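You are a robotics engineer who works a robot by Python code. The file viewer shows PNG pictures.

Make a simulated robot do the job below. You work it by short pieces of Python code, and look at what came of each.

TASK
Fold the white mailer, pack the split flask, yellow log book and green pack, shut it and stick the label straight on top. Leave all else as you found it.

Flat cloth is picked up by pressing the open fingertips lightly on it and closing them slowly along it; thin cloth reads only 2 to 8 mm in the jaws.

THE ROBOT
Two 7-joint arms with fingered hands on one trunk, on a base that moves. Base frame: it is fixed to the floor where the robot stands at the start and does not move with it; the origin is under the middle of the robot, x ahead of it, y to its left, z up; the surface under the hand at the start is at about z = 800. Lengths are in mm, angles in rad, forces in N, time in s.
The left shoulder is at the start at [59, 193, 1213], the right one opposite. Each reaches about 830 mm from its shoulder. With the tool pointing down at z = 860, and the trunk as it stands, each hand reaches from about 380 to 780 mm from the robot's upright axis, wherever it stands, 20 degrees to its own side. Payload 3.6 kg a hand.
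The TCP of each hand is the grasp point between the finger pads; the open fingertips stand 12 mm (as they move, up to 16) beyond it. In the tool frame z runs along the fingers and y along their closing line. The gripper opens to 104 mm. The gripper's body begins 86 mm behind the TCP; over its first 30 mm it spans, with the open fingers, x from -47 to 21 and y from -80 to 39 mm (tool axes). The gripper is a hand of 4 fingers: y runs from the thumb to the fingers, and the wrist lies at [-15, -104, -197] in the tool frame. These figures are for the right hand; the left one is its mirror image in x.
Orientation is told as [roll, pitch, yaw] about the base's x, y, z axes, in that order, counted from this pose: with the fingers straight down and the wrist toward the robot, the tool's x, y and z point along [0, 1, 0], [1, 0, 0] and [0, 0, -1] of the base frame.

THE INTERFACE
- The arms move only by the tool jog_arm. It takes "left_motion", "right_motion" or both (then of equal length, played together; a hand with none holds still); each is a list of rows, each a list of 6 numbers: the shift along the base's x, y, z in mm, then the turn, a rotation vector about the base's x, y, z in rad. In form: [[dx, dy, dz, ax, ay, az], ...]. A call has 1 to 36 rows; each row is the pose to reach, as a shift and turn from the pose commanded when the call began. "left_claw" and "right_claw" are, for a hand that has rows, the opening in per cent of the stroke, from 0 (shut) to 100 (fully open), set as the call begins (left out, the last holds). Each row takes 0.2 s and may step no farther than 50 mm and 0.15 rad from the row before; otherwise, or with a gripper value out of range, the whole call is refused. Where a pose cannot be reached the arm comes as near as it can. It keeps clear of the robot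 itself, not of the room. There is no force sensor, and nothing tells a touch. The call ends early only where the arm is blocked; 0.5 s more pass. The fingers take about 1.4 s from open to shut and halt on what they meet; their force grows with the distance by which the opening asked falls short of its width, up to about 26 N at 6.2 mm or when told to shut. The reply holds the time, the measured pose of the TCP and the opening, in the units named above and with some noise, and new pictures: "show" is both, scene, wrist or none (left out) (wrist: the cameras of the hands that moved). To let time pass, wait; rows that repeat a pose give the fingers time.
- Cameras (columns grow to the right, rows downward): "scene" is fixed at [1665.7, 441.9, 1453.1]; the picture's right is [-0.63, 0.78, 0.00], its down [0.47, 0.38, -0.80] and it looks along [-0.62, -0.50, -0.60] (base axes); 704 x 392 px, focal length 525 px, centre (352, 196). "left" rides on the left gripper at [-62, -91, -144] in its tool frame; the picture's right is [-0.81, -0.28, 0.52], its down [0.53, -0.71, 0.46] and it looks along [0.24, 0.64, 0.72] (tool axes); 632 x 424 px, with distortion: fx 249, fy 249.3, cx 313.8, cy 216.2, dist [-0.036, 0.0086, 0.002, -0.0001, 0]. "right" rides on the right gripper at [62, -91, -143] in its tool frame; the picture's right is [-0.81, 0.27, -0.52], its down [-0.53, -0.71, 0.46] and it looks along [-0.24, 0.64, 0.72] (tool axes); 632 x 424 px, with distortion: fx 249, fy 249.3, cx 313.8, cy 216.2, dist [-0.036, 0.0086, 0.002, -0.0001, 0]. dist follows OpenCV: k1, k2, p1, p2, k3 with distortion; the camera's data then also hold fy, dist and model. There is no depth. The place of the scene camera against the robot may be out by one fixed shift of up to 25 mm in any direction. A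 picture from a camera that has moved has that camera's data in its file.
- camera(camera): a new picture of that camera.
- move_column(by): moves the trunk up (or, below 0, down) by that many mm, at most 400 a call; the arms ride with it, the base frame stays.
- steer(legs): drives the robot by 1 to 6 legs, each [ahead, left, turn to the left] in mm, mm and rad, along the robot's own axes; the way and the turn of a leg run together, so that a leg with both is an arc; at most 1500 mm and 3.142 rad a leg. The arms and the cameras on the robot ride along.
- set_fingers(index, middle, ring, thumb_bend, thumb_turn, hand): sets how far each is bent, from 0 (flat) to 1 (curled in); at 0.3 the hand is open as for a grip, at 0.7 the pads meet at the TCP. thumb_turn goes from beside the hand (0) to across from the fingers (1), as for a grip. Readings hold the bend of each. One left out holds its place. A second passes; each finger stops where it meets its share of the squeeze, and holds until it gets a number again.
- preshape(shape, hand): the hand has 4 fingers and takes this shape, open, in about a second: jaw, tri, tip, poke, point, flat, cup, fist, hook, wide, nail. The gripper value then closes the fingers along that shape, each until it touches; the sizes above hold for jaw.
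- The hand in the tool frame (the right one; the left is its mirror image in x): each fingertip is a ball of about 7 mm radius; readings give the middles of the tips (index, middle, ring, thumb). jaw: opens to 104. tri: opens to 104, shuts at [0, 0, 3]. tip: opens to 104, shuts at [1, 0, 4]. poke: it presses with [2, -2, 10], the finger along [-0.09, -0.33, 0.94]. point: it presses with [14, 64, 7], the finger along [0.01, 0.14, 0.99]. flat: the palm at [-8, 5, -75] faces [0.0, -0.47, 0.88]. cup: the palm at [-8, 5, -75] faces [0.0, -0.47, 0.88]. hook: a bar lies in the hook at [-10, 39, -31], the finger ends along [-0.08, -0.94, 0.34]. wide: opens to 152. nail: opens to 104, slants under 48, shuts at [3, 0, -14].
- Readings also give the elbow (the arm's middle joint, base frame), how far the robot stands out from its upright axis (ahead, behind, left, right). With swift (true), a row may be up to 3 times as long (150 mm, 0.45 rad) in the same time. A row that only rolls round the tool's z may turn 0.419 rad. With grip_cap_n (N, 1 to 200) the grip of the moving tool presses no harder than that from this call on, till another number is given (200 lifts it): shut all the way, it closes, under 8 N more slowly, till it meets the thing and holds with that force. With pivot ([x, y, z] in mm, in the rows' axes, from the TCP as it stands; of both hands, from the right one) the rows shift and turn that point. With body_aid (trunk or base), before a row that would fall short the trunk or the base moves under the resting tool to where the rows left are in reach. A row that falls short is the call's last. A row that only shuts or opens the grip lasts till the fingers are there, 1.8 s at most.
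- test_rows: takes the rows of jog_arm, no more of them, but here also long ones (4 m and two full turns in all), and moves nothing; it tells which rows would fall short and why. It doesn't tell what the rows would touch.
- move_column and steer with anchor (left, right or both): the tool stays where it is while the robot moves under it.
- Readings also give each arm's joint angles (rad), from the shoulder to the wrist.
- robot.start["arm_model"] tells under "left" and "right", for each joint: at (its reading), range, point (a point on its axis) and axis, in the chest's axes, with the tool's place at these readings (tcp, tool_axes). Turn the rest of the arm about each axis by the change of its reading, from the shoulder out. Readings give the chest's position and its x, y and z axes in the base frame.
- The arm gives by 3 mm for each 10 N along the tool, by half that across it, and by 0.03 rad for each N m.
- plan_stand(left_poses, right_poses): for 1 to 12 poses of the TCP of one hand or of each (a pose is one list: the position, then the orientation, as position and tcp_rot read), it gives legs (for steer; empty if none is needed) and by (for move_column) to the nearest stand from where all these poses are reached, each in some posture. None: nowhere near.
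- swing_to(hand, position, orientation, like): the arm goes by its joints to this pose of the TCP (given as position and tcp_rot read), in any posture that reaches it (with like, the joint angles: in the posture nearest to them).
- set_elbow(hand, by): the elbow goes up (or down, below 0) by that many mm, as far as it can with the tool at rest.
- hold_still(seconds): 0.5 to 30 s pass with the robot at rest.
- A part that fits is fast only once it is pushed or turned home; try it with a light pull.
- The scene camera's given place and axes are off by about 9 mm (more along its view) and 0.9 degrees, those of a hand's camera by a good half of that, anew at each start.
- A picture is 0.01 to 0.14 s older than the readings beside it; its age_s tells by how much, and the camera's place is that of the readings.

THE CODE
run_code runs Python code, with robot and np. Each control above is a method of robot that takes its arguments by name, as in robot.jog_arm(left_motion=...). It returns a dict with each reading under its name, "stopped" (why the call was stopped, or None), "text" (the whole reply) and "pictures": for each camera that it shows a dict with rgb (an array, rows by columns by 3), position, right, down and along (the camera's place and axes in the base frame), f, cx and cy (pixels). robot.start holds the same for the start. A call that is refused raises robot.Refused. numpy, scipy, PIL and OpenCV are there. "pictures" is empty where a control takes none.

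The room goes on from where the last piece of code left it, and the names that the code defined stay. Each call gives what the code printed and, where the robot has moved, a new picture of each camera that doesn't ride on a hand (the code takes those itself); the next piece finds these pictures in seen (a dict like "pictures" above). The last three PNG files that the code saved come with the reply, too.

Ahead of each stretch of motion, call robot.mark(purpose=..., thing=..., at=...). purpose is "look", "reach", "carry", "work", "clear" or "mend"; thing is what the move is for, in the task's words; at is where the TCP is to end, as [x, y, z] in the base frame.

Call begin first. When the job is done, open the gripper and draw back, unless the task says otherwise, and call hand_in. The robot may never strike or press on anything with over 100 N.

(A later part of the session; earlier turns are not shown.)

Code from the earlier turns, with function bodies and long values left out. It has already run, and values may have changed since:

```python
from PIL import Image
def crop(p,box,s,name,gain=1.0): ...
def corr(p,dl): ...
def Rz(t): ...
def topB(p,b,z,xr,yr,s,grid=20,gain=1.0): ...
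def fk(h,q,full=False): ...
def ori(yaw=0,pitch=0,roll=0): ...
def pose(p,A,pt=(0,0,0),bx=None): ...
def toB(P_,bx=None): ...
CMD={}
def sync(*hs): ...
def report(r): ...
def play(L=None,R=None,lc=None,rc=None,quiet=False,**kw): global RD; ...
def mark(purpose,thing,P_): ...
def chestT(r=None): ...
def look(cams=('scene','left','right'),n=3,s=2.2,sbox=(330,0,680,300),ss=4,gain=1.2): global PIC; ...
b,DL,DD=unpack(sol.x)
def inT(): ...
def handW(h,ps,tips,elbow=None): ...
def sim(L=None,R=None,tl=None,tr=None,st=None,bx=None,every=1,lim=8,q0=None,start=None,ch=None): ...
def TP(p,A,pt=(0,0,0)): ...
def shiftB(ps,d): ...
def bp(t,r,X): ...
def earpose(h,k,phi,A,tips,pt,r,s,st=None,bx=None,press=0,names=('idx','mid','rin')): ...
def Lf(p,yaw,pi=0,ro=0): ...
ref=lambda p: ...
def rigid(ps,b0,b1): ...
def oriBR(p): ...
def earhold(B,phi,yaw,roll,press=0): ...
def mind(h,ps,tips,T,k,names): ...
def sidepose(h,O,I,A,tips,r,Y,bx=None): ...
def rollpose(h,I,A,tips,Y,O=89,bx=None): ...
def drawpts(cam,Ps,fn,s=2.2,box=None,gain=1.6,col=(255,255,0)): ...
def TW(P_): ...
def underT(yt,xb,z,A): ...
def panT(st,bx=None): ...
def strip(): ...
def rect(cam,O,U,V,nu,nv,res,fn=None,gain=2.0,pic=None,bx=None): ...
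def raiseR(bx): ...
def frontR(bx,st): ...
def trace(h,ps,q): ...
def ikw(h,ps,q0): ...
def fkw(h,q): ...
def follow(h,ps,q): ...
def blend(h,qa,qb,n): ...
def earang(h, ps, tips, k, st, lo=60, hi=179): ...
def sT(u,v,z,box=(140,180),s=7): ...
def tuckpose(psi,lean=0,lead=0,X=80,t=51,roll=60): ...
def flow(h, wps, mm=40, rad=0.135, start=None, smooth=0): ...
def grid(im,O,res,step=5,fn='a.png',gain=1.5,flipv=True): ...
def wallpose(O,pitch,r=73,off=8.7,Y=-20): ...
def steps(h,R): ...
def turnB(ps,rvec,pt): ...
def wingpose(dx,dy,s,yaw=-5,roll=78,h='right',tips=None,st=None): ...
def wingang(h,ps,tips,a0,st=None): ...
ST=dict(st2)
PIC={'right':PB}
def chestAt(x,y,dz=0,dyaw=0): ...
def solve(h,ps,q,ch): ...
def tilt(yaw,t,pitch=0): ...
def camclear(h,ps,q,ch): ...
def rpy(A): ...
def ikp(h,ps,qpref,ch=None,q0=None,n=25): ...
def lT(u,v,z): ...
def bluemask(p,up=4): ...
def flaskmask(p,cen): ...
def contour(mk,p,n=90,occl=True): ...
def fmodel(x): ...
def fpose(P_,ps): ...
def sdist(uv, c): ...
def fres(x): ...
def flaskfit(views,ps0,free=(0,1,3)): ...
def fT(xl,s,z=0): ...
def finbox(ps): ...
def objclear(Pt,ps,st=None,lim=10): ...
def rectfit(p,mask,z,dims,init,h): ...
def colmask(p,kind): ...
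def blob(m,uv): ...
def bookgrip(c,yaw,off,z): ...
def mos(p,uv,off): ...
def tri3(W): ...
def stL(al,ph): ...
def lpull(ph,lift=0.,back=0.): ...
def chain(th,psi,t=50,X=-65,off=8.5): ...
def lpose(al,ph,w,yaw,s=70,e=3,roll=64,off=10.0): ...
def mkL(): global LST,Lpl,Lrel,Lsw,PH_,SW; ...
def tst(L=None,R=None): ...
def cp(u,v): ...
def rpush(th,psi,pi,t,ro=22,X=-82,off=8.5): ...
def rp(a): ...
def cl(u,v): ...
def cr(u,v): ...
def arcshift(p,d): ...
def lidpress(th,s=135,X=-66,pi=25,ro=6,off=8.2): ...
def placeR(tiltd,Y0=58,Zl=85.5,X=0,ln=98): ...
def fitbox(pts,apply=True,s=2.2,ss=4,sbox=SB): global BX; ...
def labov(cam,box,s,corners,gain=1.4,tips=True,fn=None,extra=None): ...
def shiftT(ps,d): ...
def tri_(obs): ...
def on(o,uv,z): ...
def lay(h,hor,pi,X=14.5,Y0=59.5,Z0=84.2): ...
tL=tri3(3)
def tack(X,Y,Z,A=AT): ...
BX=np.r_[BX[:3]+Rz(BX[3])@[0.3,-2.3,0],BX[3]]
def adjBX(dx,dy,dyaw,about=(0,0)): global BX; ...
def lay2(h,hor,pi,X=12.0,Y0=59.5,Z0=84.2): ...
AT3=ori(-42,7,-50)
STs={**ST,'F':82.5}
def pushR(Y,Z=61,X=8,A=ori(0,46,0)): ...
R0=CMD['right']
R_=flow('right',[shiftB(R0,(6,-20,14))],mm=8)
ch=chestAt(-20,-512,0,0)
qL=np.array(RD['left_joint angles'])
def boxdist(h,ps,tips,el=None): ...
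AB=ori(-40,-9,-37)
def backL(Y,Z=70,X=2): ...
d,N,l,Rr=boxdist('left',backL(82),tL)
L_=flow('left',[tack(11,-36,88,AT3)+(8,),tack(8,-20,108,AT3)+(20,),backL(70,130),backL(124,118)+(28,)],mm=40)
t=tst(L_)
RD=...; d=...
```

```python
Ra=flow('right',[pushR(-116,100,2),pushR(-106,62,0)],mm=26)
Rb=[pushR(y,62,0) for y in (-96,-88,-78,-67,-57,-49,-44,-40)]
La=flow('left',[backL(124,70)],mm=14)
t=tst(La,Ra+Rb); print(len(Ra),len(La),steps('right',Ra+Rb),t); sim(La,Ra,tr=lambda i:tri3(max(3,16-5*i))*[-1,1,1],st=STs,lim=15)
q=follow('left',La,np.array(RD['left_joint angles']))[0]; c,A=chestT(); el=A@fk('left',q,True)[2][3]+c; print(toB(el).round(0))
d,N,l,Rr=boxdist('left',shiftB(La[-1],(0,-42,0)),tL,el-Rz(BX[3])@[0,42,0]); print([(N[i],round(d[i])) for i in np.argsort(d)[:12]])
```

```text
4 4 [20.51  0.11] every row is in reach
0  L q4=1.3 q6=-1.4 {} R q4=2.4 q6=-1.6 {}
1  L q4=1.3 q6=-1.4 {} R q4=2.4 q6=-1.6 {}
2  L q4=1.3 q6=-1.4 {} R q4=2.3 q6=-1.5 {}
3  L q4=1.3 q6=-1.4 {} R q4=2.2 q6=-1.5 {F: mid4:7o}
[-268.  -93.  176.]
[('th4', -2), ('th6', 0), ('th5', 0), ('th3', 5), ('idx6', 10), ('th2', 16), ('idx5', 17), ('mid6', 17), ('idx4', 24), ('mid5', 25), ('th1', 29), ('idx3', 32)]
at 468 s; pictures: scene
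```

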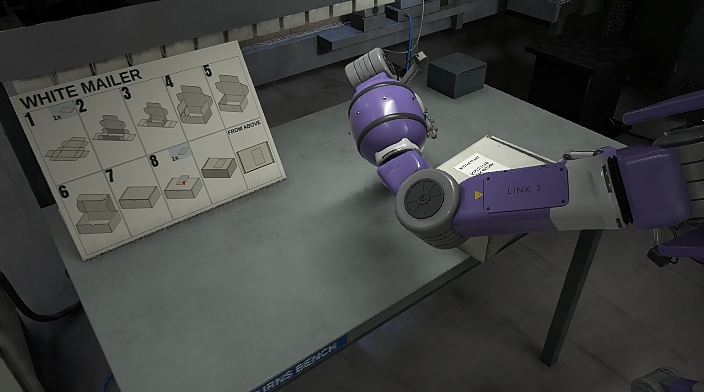

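```python
mark('mend','white mailer',Rb[-1])
play(La,Ra+Rb,rc=3); print(RD['left_fingertips'],RD['right_fingertips'])
look(['scene','left','right'],8,sbox=(380,80,580,240),ss=7,gain=1.1)
Q={c:corr(PIC[c],DL[c]) for c in PIC}
Image.fromarray(topB(Q['left'],BX,85,(-150,150),(-80,150),4.5,gain=1.0)).save('left.png')
```

```text
left tcp [  8.5 142.   73.1] err [2.3 1.6 2.1] [-2.  2.  1.] w 3.5 bend [0.68, 0.69, 0.95, 0.68, 1.0] elbow [-268.  -93.  177.]
   tips [[21.3, 142.9, 74.7], [9.4, 151.5, 63.1], [-33.7, 174.1, 102.3], [3.5, 136.0, 72.3]] q [ 1.4   0.71 -0.55  1.3   1.51 -1.37  0.12]
right tcp [  0.3 -57.1  60.7] err [ 0.3 -1.4  2.2] [4. 3. 2.] w 1.1 bend [0.69, 0.7, 0.95, 0.7, 1.0] elbow [ 278. -356.   33.]
   tips [[-7.8, -48.5, 64.3], [7.8, -49.7, 63.2], [24.9, -101.4, 93.4], [0.9, -61.9, 51.7]] q [ 0.92  0.16 -1.45  2.13 -0.92 -1.38  1.13]
t 471.3 stopped None chest [  35. -417.  331.] {"left joints allow a turn about the tool's z of": [0.873, -2.094], "right joints allow a turn about the tool's z of": [1.047, -3.491]}
[[-9.2, 8.6, 3.1], [9.5, 9.3, 3.6], [25.3, -7.1, -54.6], [1.2, -7.6, 1.6]] [[8.1, 8.5, 3.7], [-7.5, 6.9, 3.5], [-24.4, -7.0, -54.7], [-0.6, -9.9, 2.7]]
at 471 s; pictures: scene, scene.png, right.png, left.png
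```

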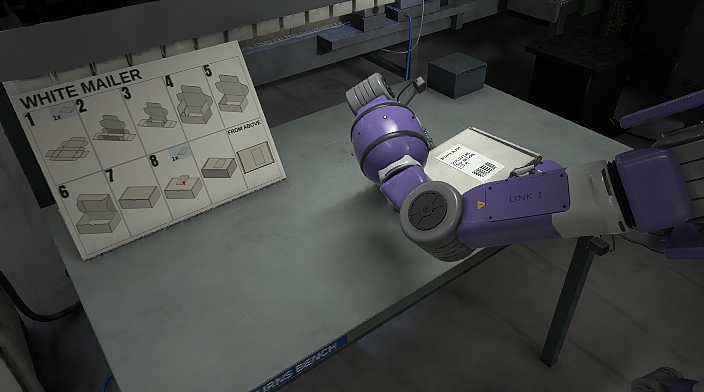

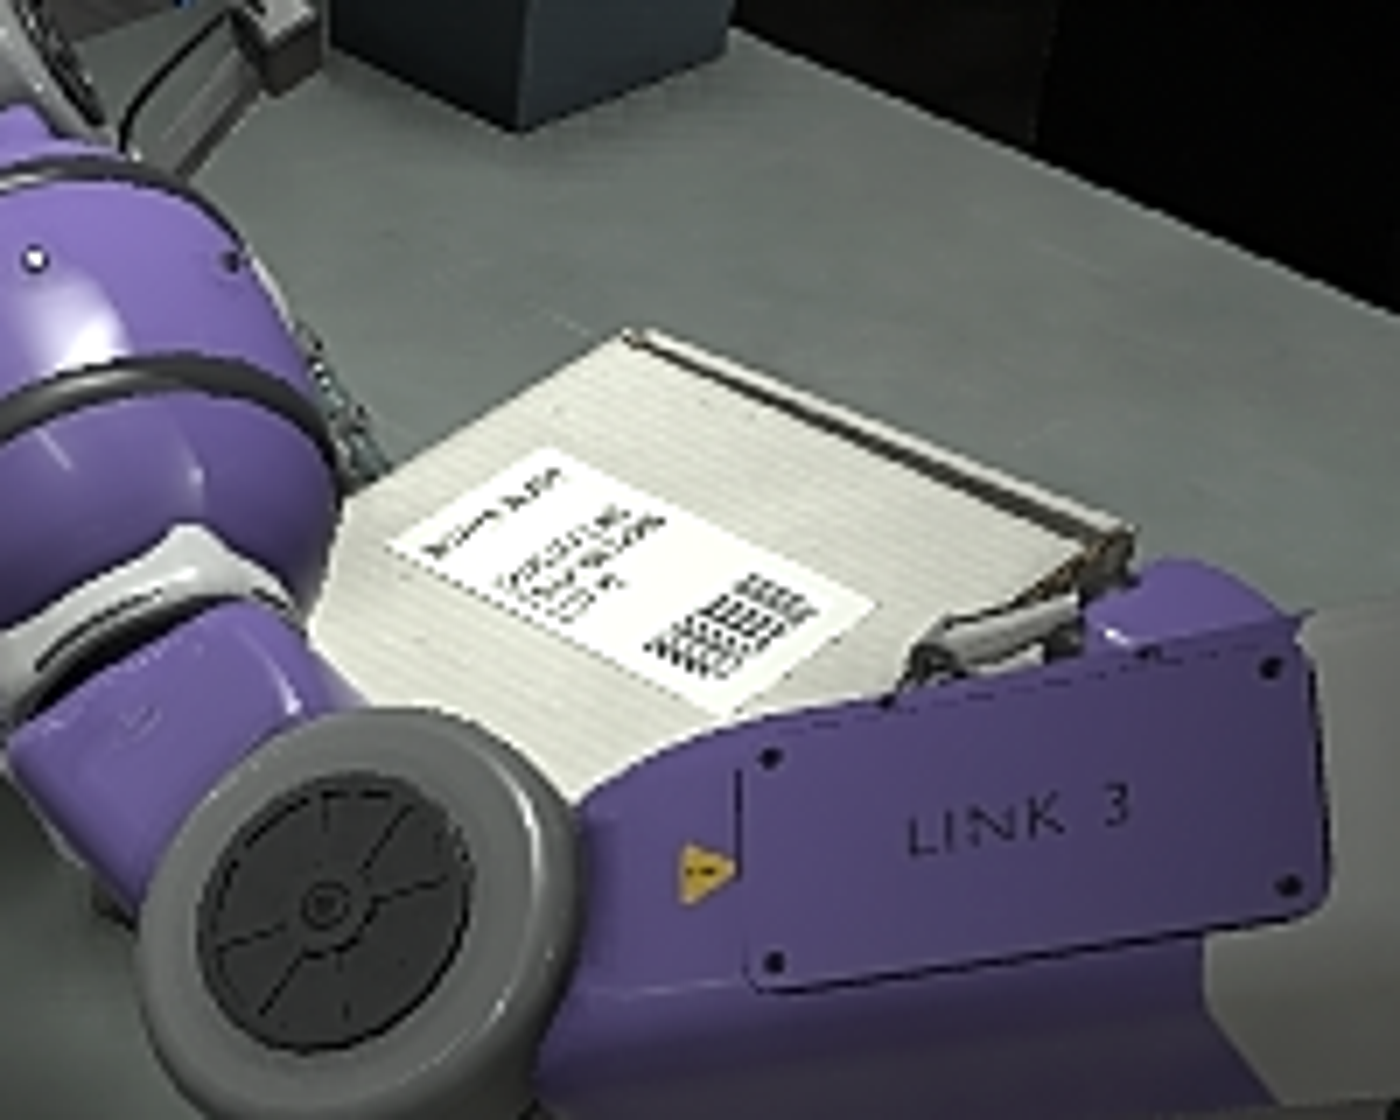

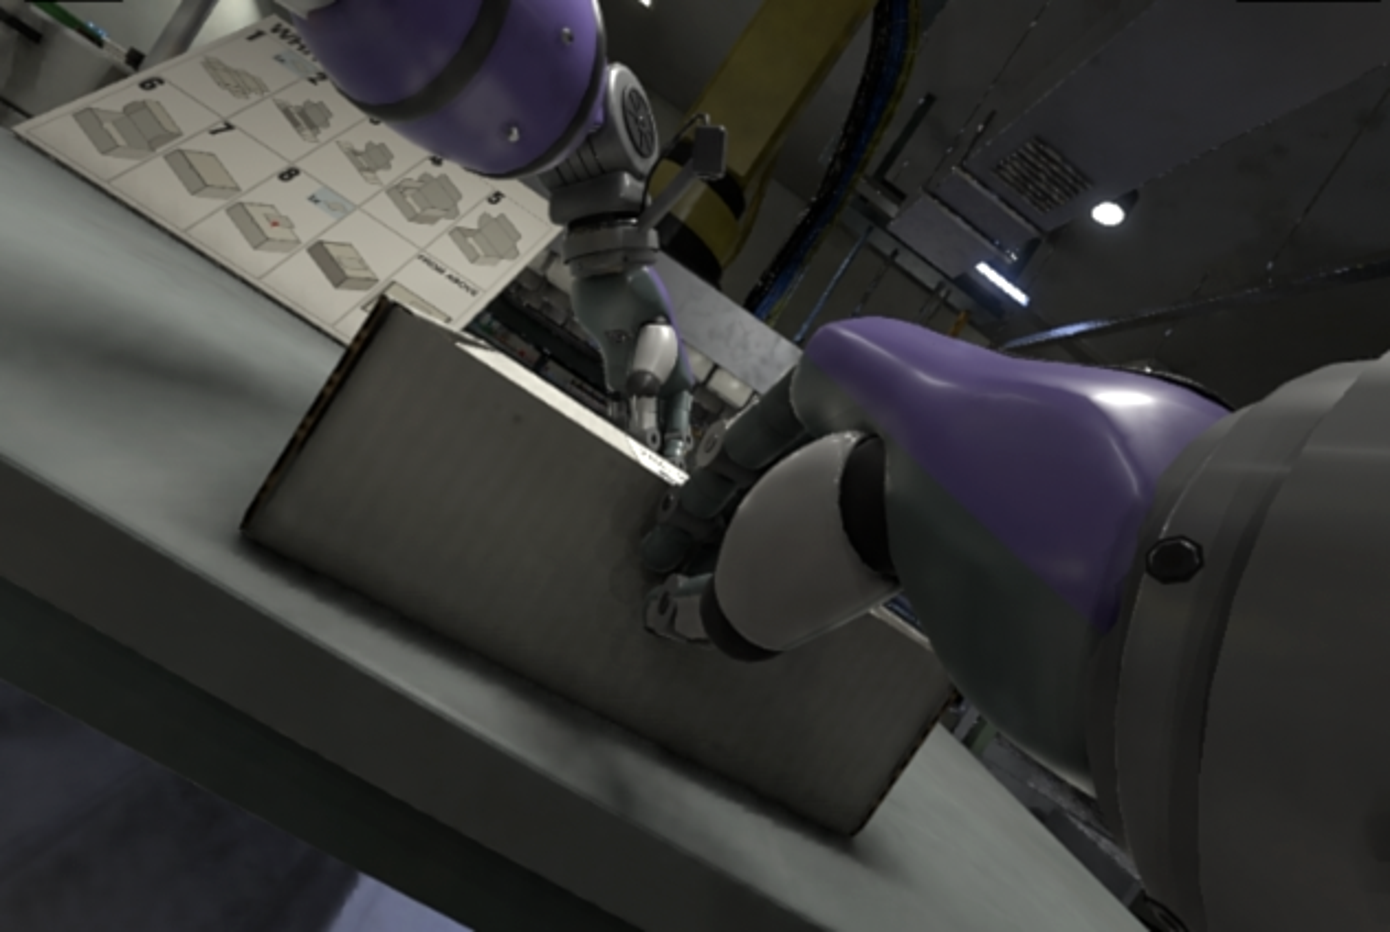

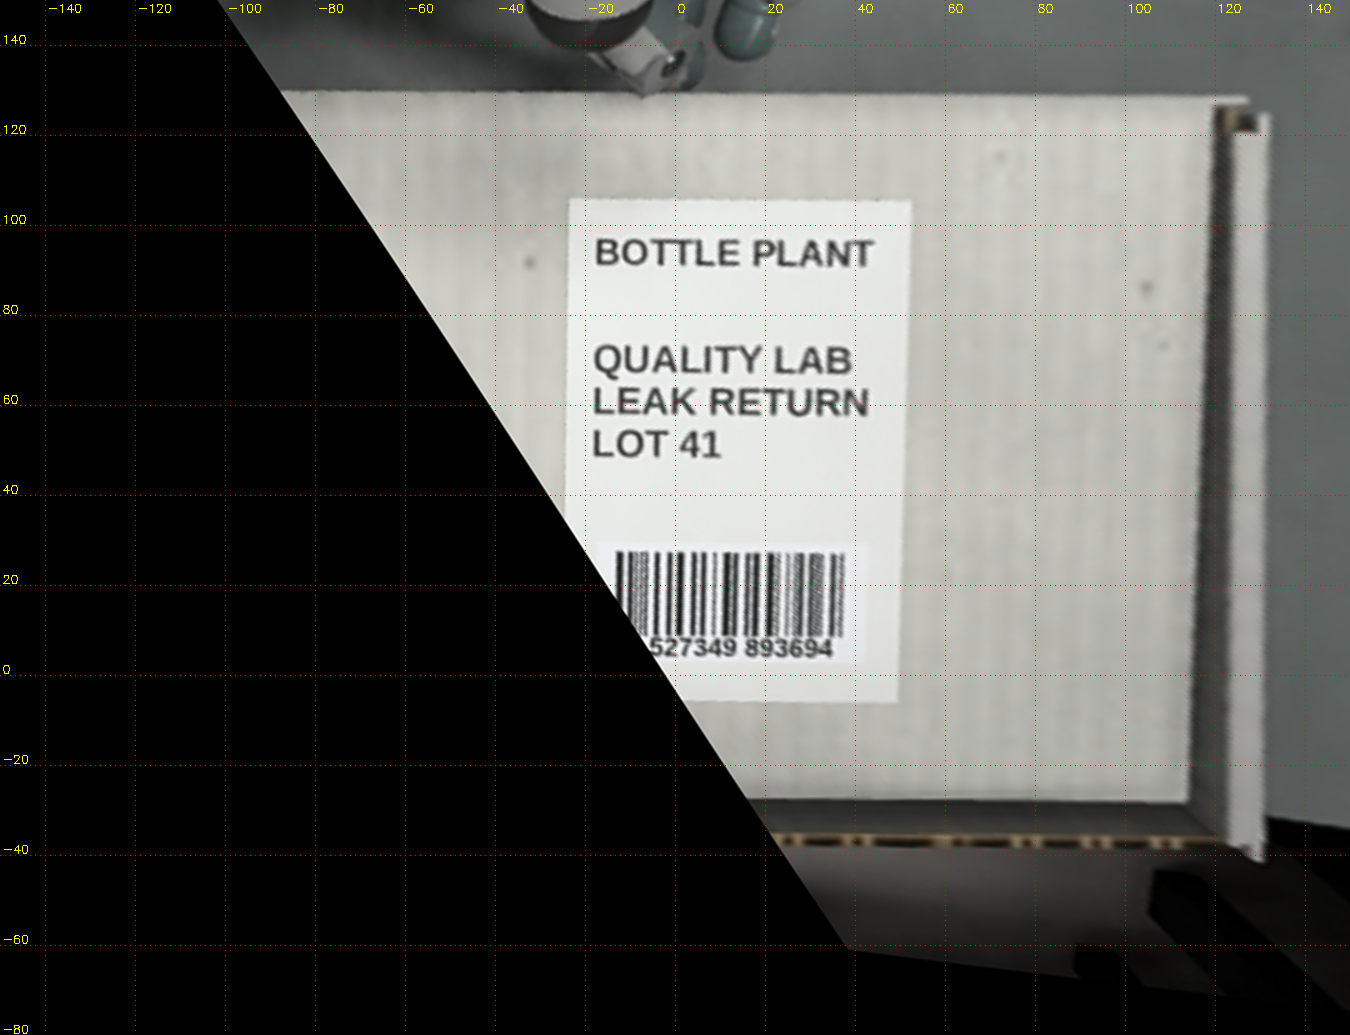

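```python
Rc=[pushR(y,61.5,0) for y in (-37.5,-35,-33)]
print(tst(R=Rc)); mark('mend','white mailer',Rc[-1])
play(R=Rc); print(RD['left_fingertips'],RD['right_fingertips'])
look(['scene','left','right'],8,sbox=(380,80,580,240),ss=7,gain=1.1)
Q={c:corr(PIC[c],DL[c]) for c in PIC}
Image.fromarray(topB(Q['left'],BX,85,(-150,150),(-80,150),4.5,gain=1.0)).save('left.png')
```

```text
every row is in reach
left tcp [  7.9 143.4  72.5] err [1.6 3.  1.5] [6. 0. 4.] w 3.7 bend [0.68, 0.69, 0.95, 0.73, 1.0] elbow [-265.  -88.  178.]
   tips [[20.7, 144.4, 74.2], [8.7, 153.0, 62.6], [-34.6, 175.2, 101.8], [2.9, 137.4, 71.7]] q [ 1.4   0.71 -0.55  1.3   1.51 -1.36  0.12]
right tcp [ -1.8 -51.8  60.5] err [-1.8 -3.1  2.5] [6. 4. 2.] w 1.1 bend [0.7, 0.7, 0.95, 0.7, 1.0] elbow [ 274. -350.   32.]
   tips [[-9.9, -43.2, 64.1], [6.8, -45.8, 62.9], [22.9, -96.1, 93.1], [-1.2, -56.6, 51.5]] q [ 0.93  0.15 -1.44  2.11 -0.92 -1.37  1.13]
t 472.4 stopped None chest [  34. -418.  330.] {"right joints allow a turn about the tool's z of": [1.047, -3.491]}
[[-9.2, 8.6, 3.1], [9.5, 9.3, 3.6], [25.3, -7.1, -54.6], [1.2, -7.6, 1.6]] [[8.1, 8.5, 3.7], [-8.6, 5.9, 2.6], [-24.4, -7.0, -54.7], [-0.6, -9.9, 2.7]]
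at 472 s; pictures: scene, scene.png, right.png, left.png
```

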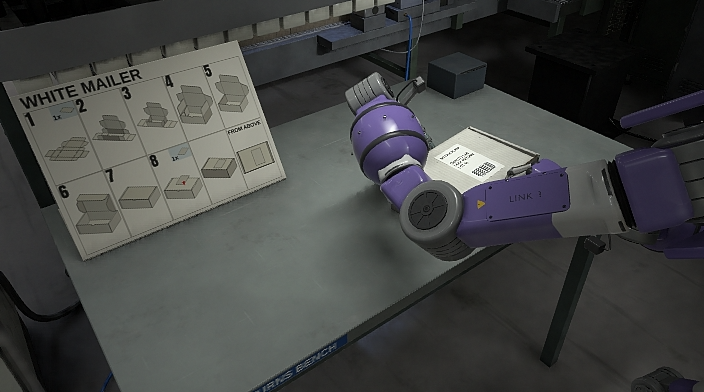

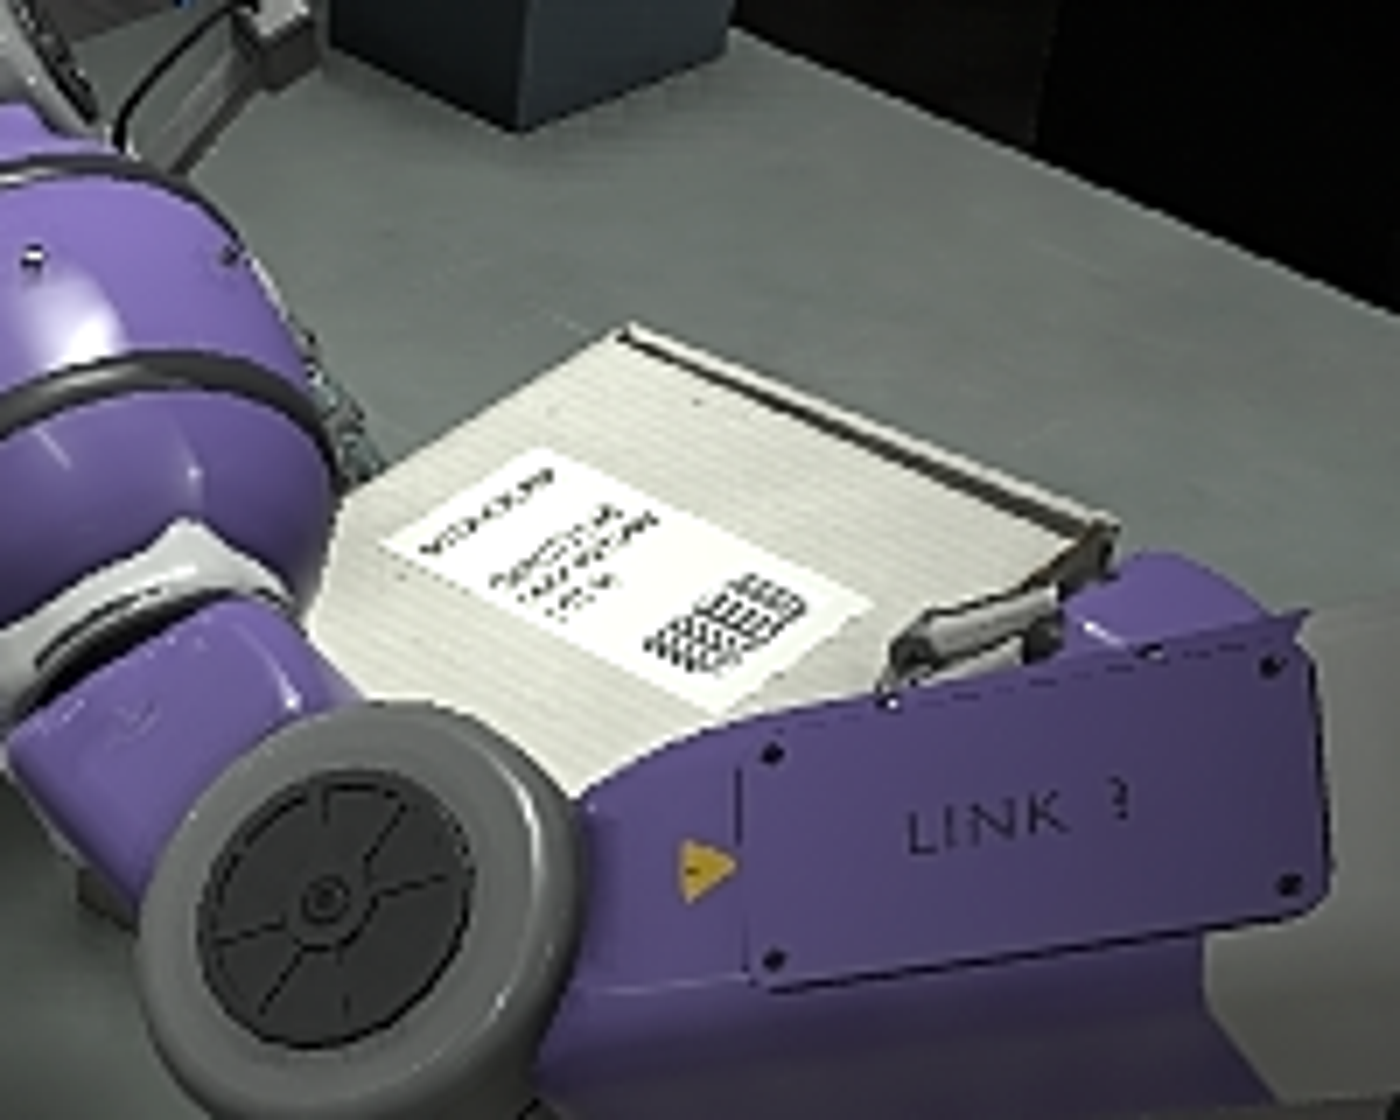

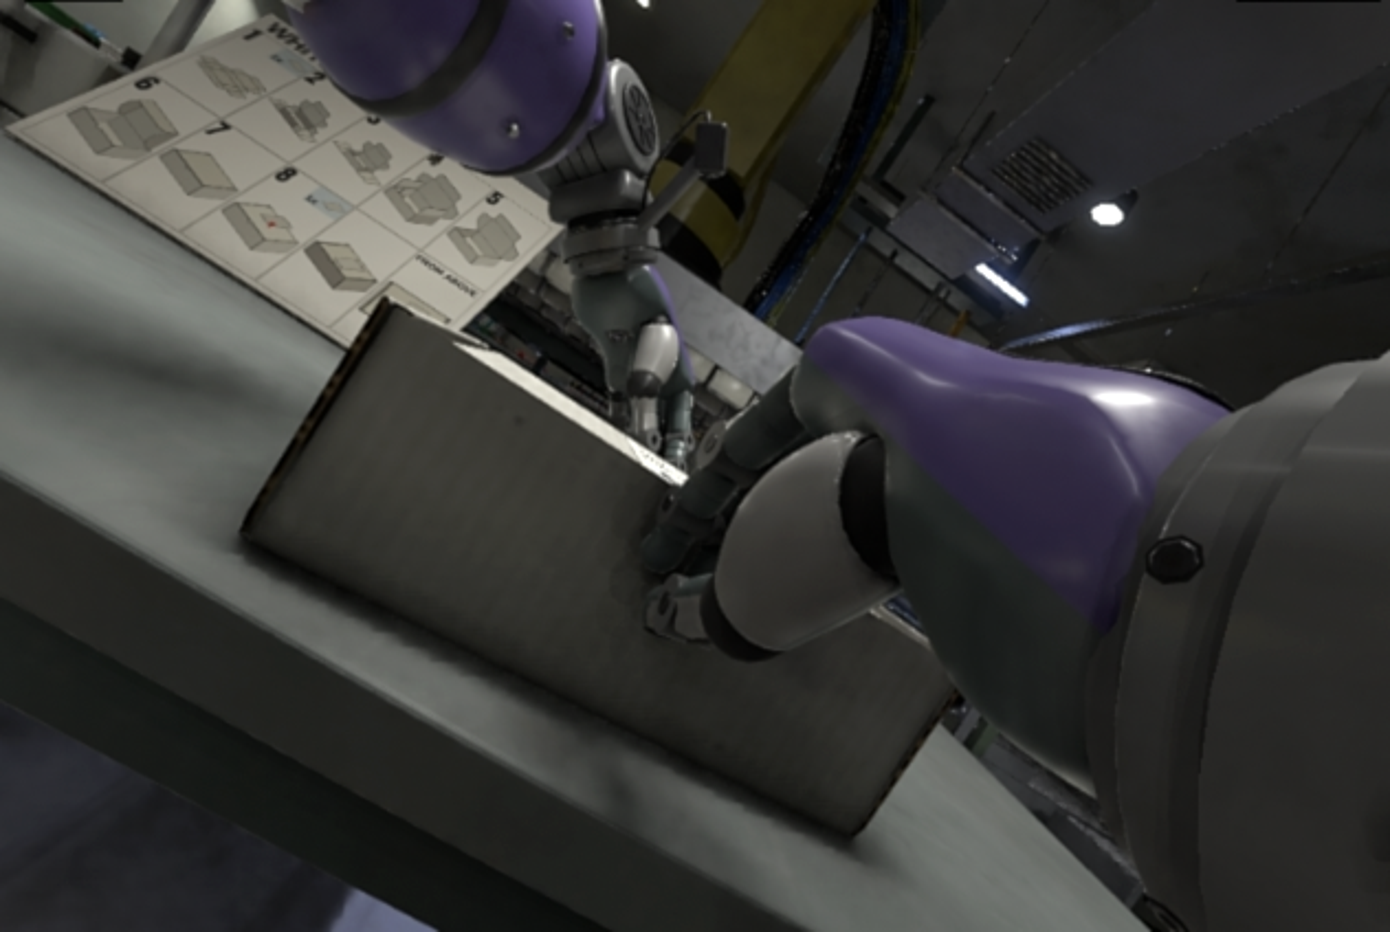

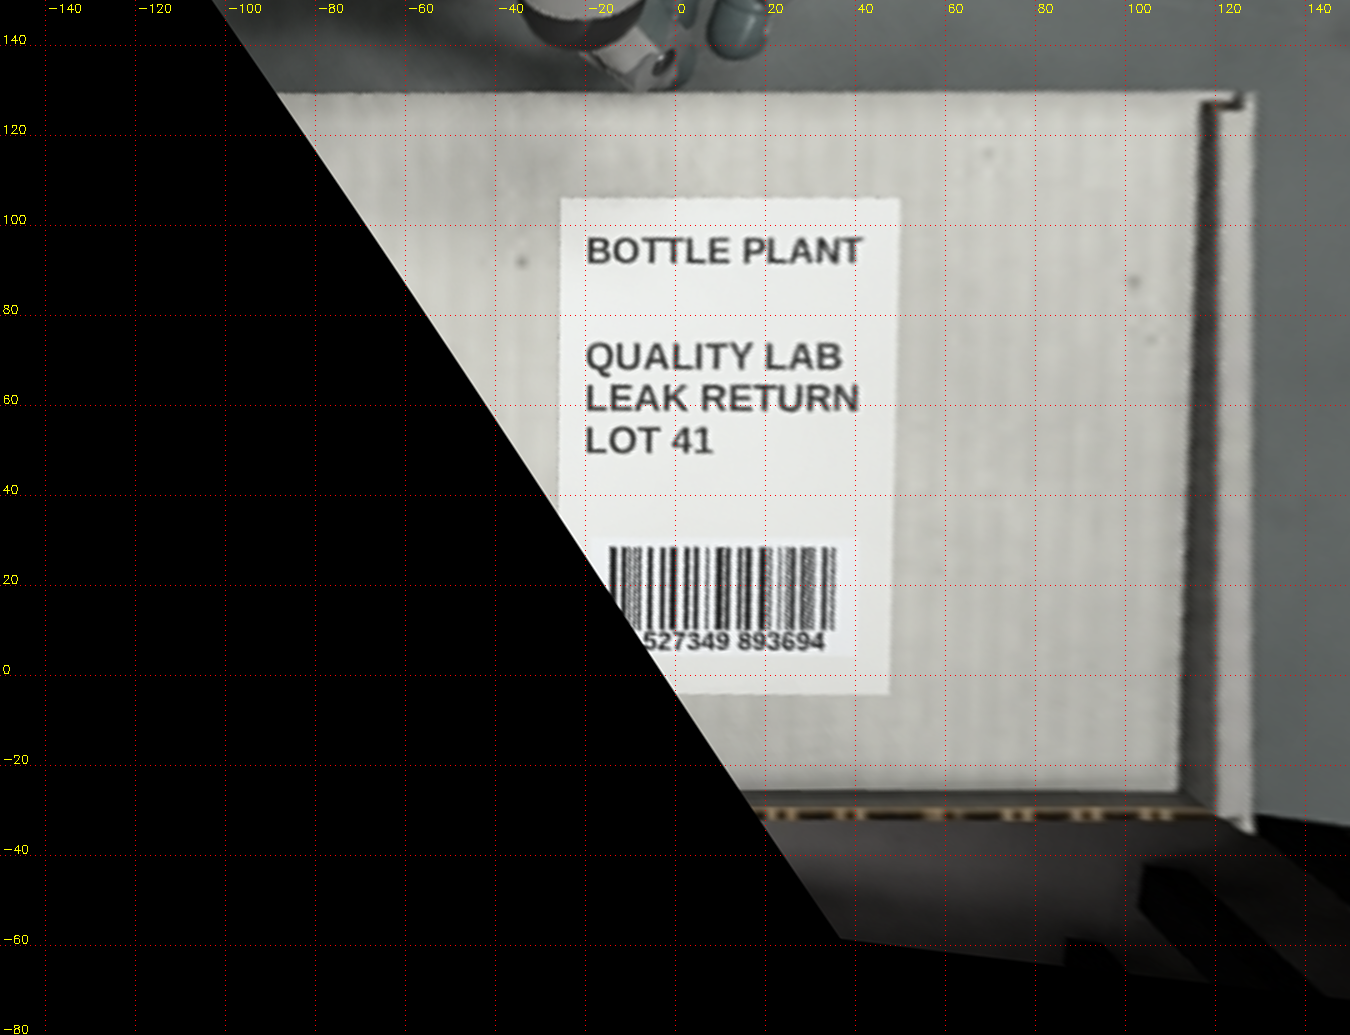

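```python
L0=CMD['left']; R0=CMD['right']; BXl=BX.copy(); adjBX(0,47.8,0)
ST.update(F=90,L=91.5)
L1=[shiftB(L0,d) for d in ((0,6,1),(-2,15,12),(-10,20,38),(-28,18,68))]
R1=[shiftB(R0,d) for d in ((0,-10,0),(1,-26,6),(8,-42,28),(24,-50,58))]
L2_=flow('left',[TP((-230,130,205),ori(-34,0,-42)),TP((-330,70,235),ori(-32,6,-45))],mm=38,start=L1[-1])
R2_=flow('right',[TP((0,-55,185),ori(4,42,0)),TP((110,0,215),ori(0,38,0))],mm=36,start=R1[-1])
n=max(len(L2_),len(R2_)); print(len(L2_),len(R2_),steps('left',L1+L2_),steps('right',R1+R2_)); print(tst(L1+L2_,R1+R2_))
q=sim(L1+L2_,R1+R2_,tl=lambda i:tri3(3 if i<4 else min(104,15*(i-2))),tr=lambda i:tri3(3 if i<4 else min(104,15*(i-2)))*[-1,1,1],lim=40)
```

```text
table [-108.4   20.4    0. ] 7.84
7 7 [35.04  0.06] [34.93  0.03]
every row is in reach
0  L q4=1.3 q6=-1.4 {B: th4:-2o, L: th4:-3o} R q4=2.1 q6=-1.4 {F: mid4:3o, L: mid4:7i, T: mid4:7o}
1  L q4=1.2 q6=-1.4 {B: th6:9o, L: th5:9i} R q4=2.2 q6=-1.4 {F: mid4:19o, L: mid4:23o, T: mid4:23o}
2  L q4=1.2 q6=-1.4 {B: th6:22o, L: th6:22o} R q4=2.3 q6=-1.5 {F: mid5:39o}
3  L q4=1.2 q6=-1.5 {} R q4=2.4 q6=-1.5 {}
4  L q4=1.2 q6=-1.5 {} R q4=2.4 q6=-1.6 {}
5  L q4=1.1 q6=-1.6 {} R q4=2.5 q6=-1.6 {}
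6  L q4=1.1 q6=-1.6 {} R q4=2.5 q6=-1.6 {}
7  L q4=1.1 q6=-1.6 {} R IK3 q4=2.5 q6=-1.7 {}
8  L q4=1.1 q6=-1.7 {} R IK4 q4=2.5 q6=-1.7 {}
9  L q4=1.1 q6=-1.7 {} R q4=2.5 q6=-1.6 {}
10  L q4=1.1 q6=-1.7 {} R q4=2.5 q6=-1.6 {}
at 472 s; pictures: scene
```

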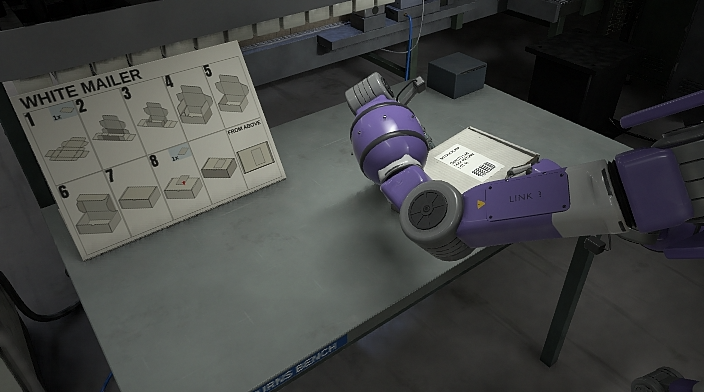

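```python
L2_=flow('left',[TP((-230,110,200),ori(-30,0,-40)),TP((-340,20,225),ori(-24,8,-42))],mm=38,start=L1[-1])
R2_=flow('right',[TP((-15,-30,178),ori(4,44,0)),TP((135,45,200),ori(0,42,0))],mm=38,start=R1[-1])
t=tst(L1+L2_,R1+R2_); print(len(L2_),len(R2_),steps('left',L1+L2_),steps('right',R1+R2_),t)
q=sim(L2_,R2_,tl=lambda i:tri3(min(104,15*(i+2))),tr=lambda i:tri3(min(104,15*(i+2)))*[-1,1,1],lim=40)
```

```text
7 8 [35.75  0.06] [36.28  0.02] every row is in reach
0  L q4=1.3 q6=-1.5 {} R q4=2.4 q6=-1.5 {}
1  L q4=1.3 q6=-1.5 {} R q4=2.4 q6=-1.6 {}
2  L q4=1.3 q6=-1.5 {} R q4=2.4 q6=-1.6 {}
3  L q4=1.4 q6=-1.5 {} R q4=2.4 q6=-1.5 {}
4  L q4=1.4 q6=-1.4 {} R q4=2.4 q6=-1.5 {}
5  L q4=1.5 q6=-1.4 {} R q4=2.4 q6=-1.5 {}
6  L q4=1.5 q6=-1.4 {} R q4=2.4 q6=-1.4 {}
7  L q4=1.5 q6=-1.4 {} R q4=2.3 q6=-1.3 {}
at 472 s; pictures: scene
```

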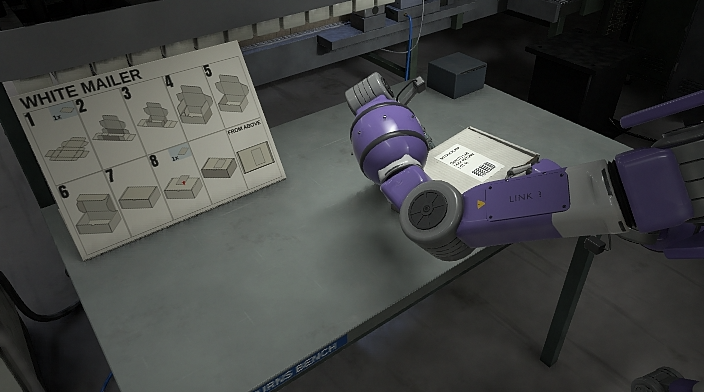

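```python
mark('clear','white mailer',R2_[-1])
play(L1,R1)
look(['scene','left','right'],8,sbox=(380,80,580,240),ss=7,gain=1.1)
Q={c:corr(PIC[c],DL[c]) for c in PIC}
Image.fromarray(topB(Q['left'],BX,84,(-150,150),(-110,110),4.5,gain=1.0)).save('left.png')
crop(PIC['right'],(60,120,440,424),3.6,'right.png',1.2)
```

```text
left tcp [-21.  109.  140.4] err [ 0.7 -1.6  1.4] [ 1. -0.  5.] w 4.6 bend [0.68, 0.69, 0.95, 0.68, 1.0] elbow [-271. -122.  209.]
   tips [[-8.2, 110.0, 142.1], [-20.2, 118.5, 130.5], [-63.5, 140.9, 169.6], [-26.3, 99.6, 139.2]] q [ 1.54  0.75 -0.53  1.24  1.56 -1.5   0.13]
right tcp [  23.1 -146.9  114.7] err [-0.9 -0.4 -1.3] [1. 1. 4.] w 1.2 bend [0.68, 0.69, 0.95, 0.69, 1.0] elbow [ 280. -407.   32.]
   tips [[14.6, -138.9, 117.3], [32.3, -137.4, 117.8], [47.8, -191.0, 147.6], [23.7, -151.8, 105.7]] q [ 0.91  0.18 -1.46  2.39 -0.92 -1.53  0.93]
t 473.7 stopped None chest [  34. -465.  330.] {"left joints allow a turn about the tool's z of": [0.873, -2.094], "right joints allow a turn about the tool's z of": [1.047, -0.524]}
at 474 s; pictures: scene, scene.png, left.png, right.png
```

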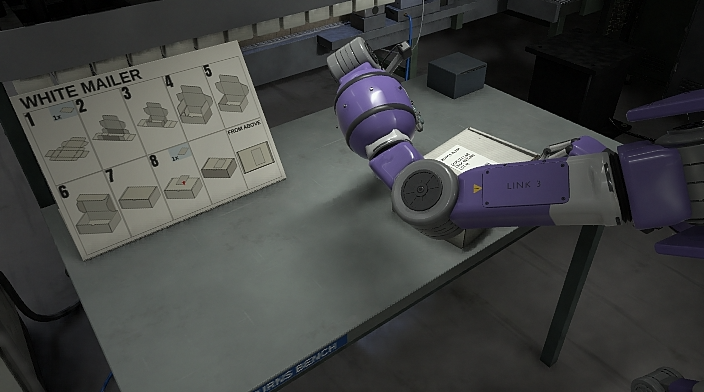

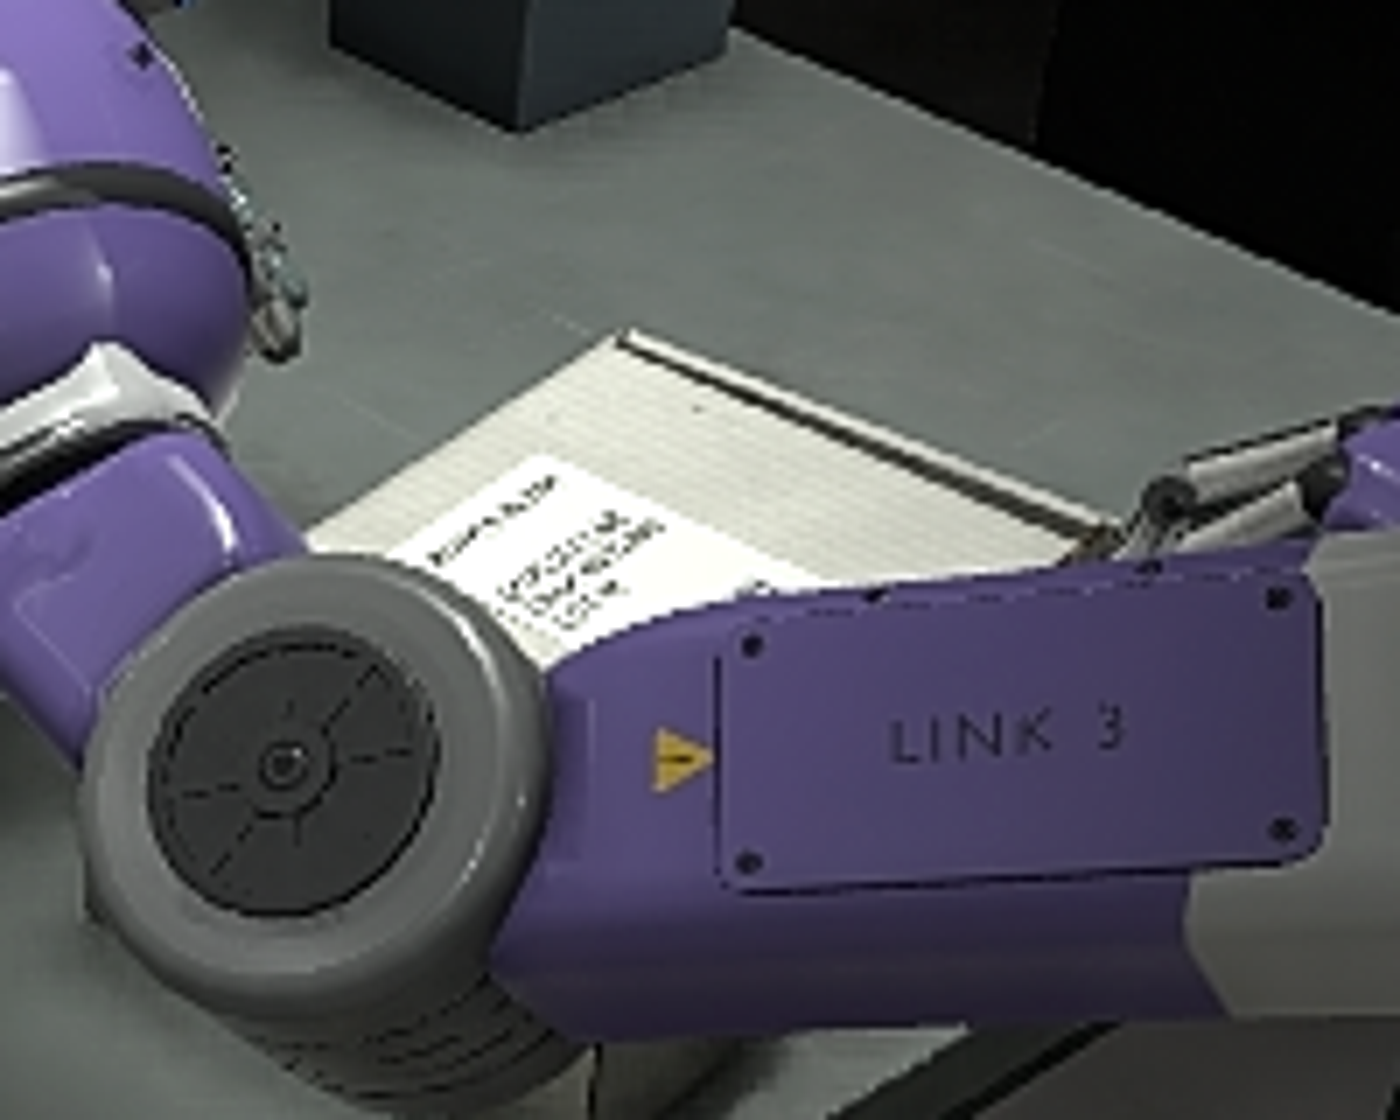

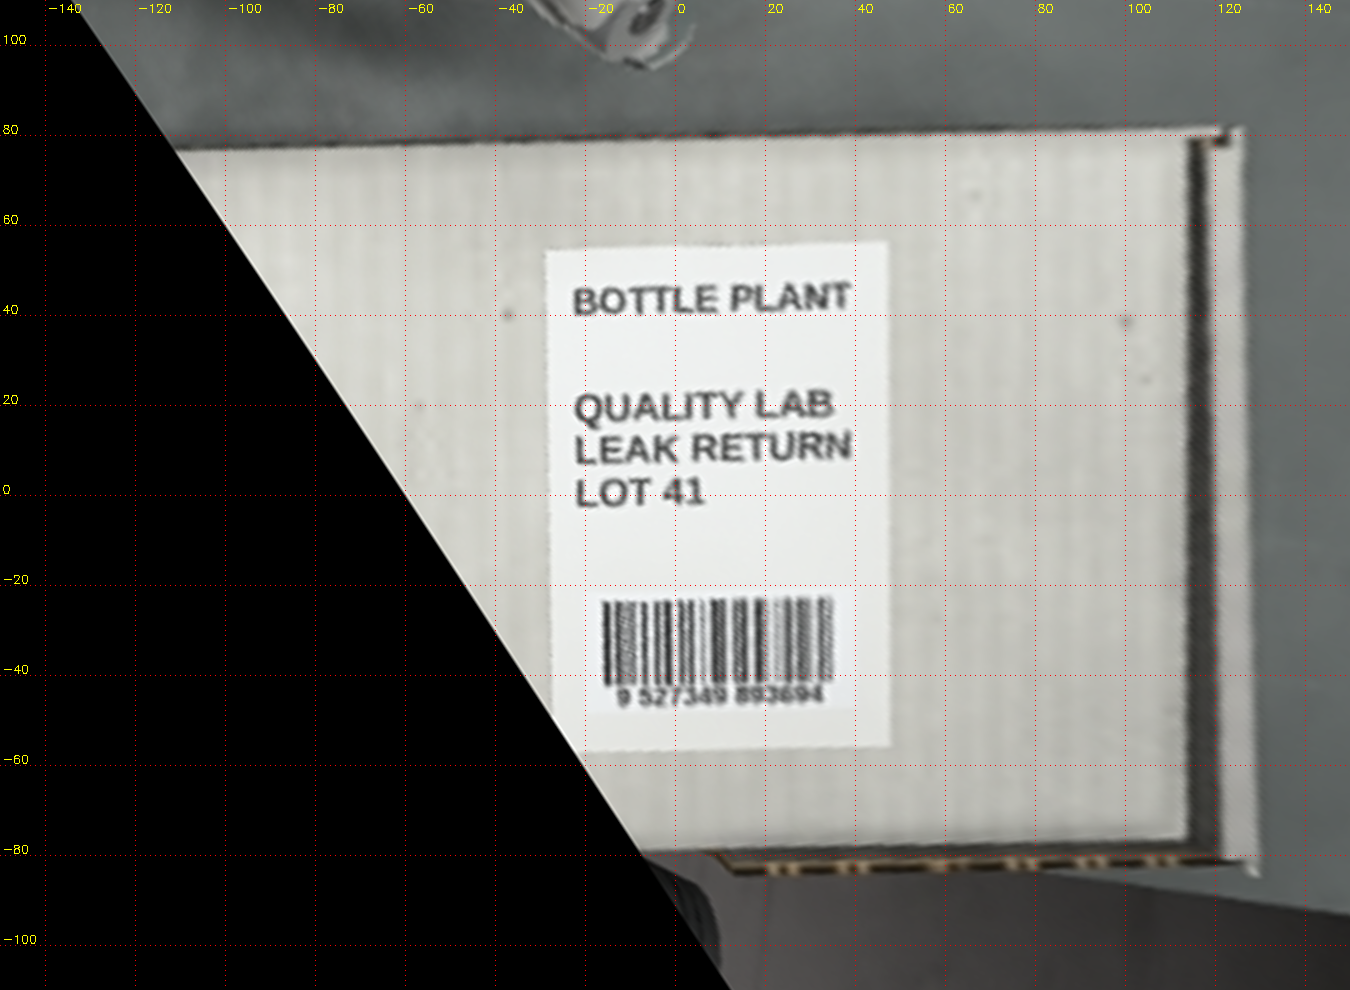

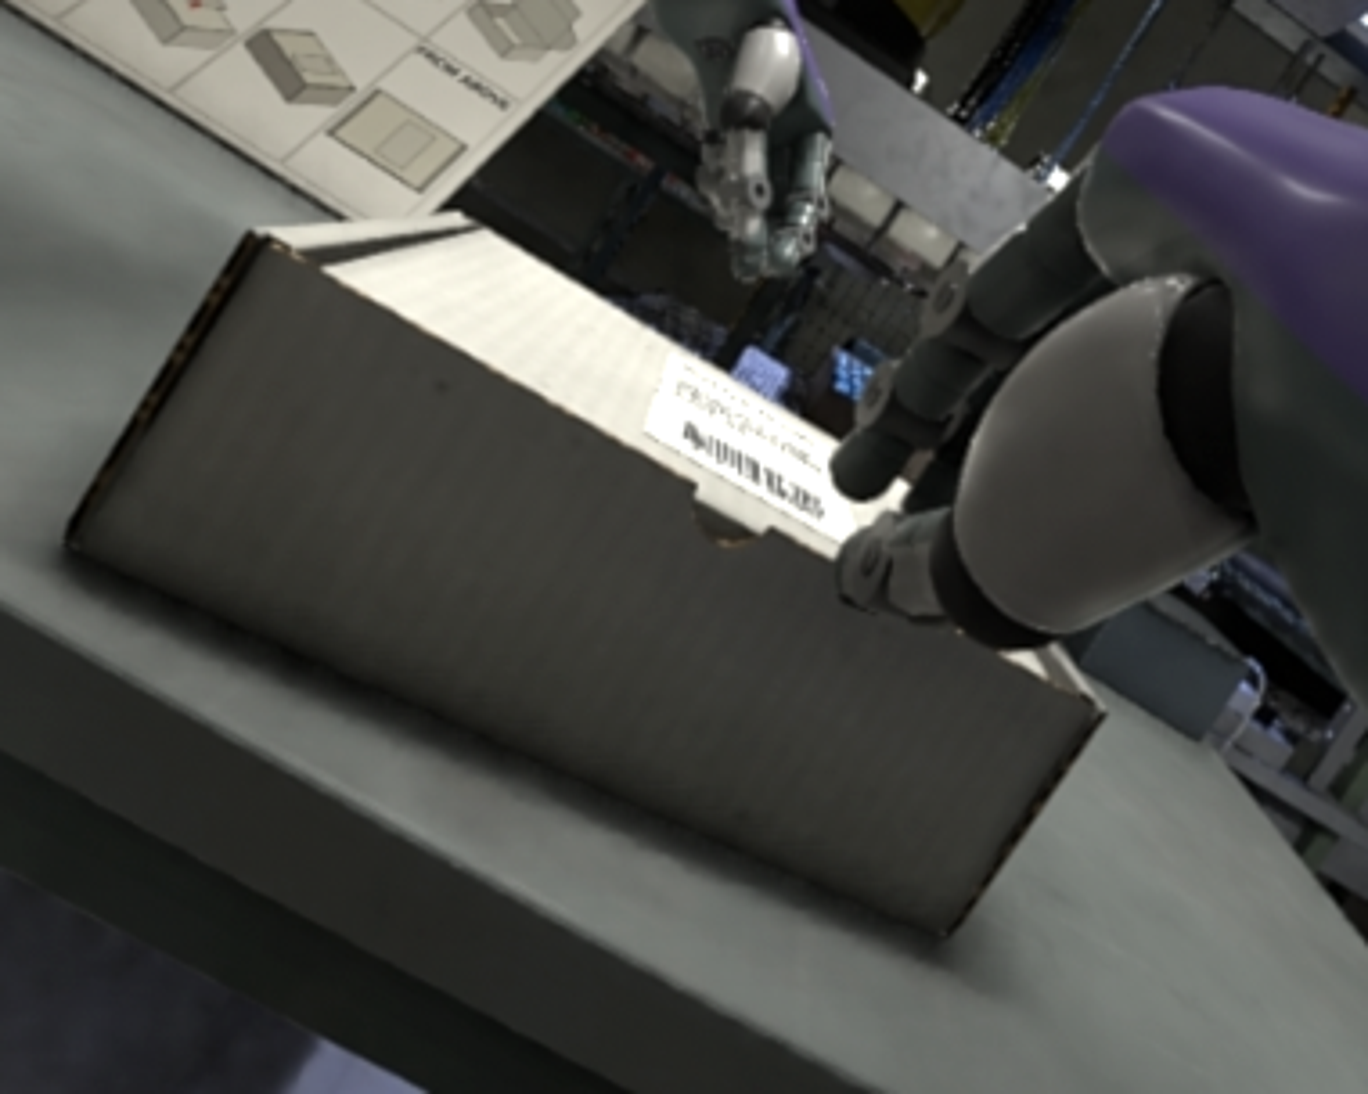

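```python
print(tst(L2_,R2_)); mark('clear','white mailer',R2_[-1])
play(L2_,R2_,lc=100,rc=100)
RD=robot.hold_still(seconds=3); print(RD['left_gripper_width'],RD['right_gripper_width'])
look(['scene','left','right'],10,sbox=(360,80,580,270),ss=6,gain=1.1)
Q={c:corr(PIC[c],DL[c]) for c in PIC}
Image.fromarray(topB(Q['left'],BX,84,(-150,150),(-110,110),4.5,gain=1.0)).save('top.png')
crop(PIC['scene'],(360,80,580,270),6,'scene.png',1.1); crop(PIC['left'],(0,0,632,424),2.2,'left.png',1.1)
```

```text
every row is in reach
left tcp [-228.    30.5  226.5] err [ 1.5 -0.7  1.5] [ 3. -3.  1.] w 96.7 bend [0.31, 0.3, 0.95, 0.35, 0.97] elbow [-417. -264.  231.]
   tips [[-190.5, 73.0, 237.7], [-199.8, 83.3, 226.3], [-280.5, 50.8, 248.8], [-258.5, -19.6, 217.1]] q [ 0.63  1.23  0.41  1.52  2.06 -1.44 -0.08]
right tcp [245.2  -9.3 201.5] err [ 0.7 -0.5  1.5] [-2.  5. -2.] w 97.2 bend [0.3, 0.3, 0.95, 0.35, 0.97] elbow [ 410. -376.  106.]
   tips [[242.5, 36.8, 238.3], [261.1, 35.6, 238.4], [263.8, -54.0, 237.5], [239.1, -53.0, 161.9]] q [ 1.19  0.5  -0.7   2.32 -0.04 -1.34  0.79]
t 475.7 stopped None chest [  34. -465.  331.] {"left joints allow a turn about the tool's z of": [1.047, -2.793], "right joints allow a turn about the tool's z of": [1.571, -5.061]}
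96.7 97.2
at 487 s; pictures: scene, top.png, scene.png, left.png
```

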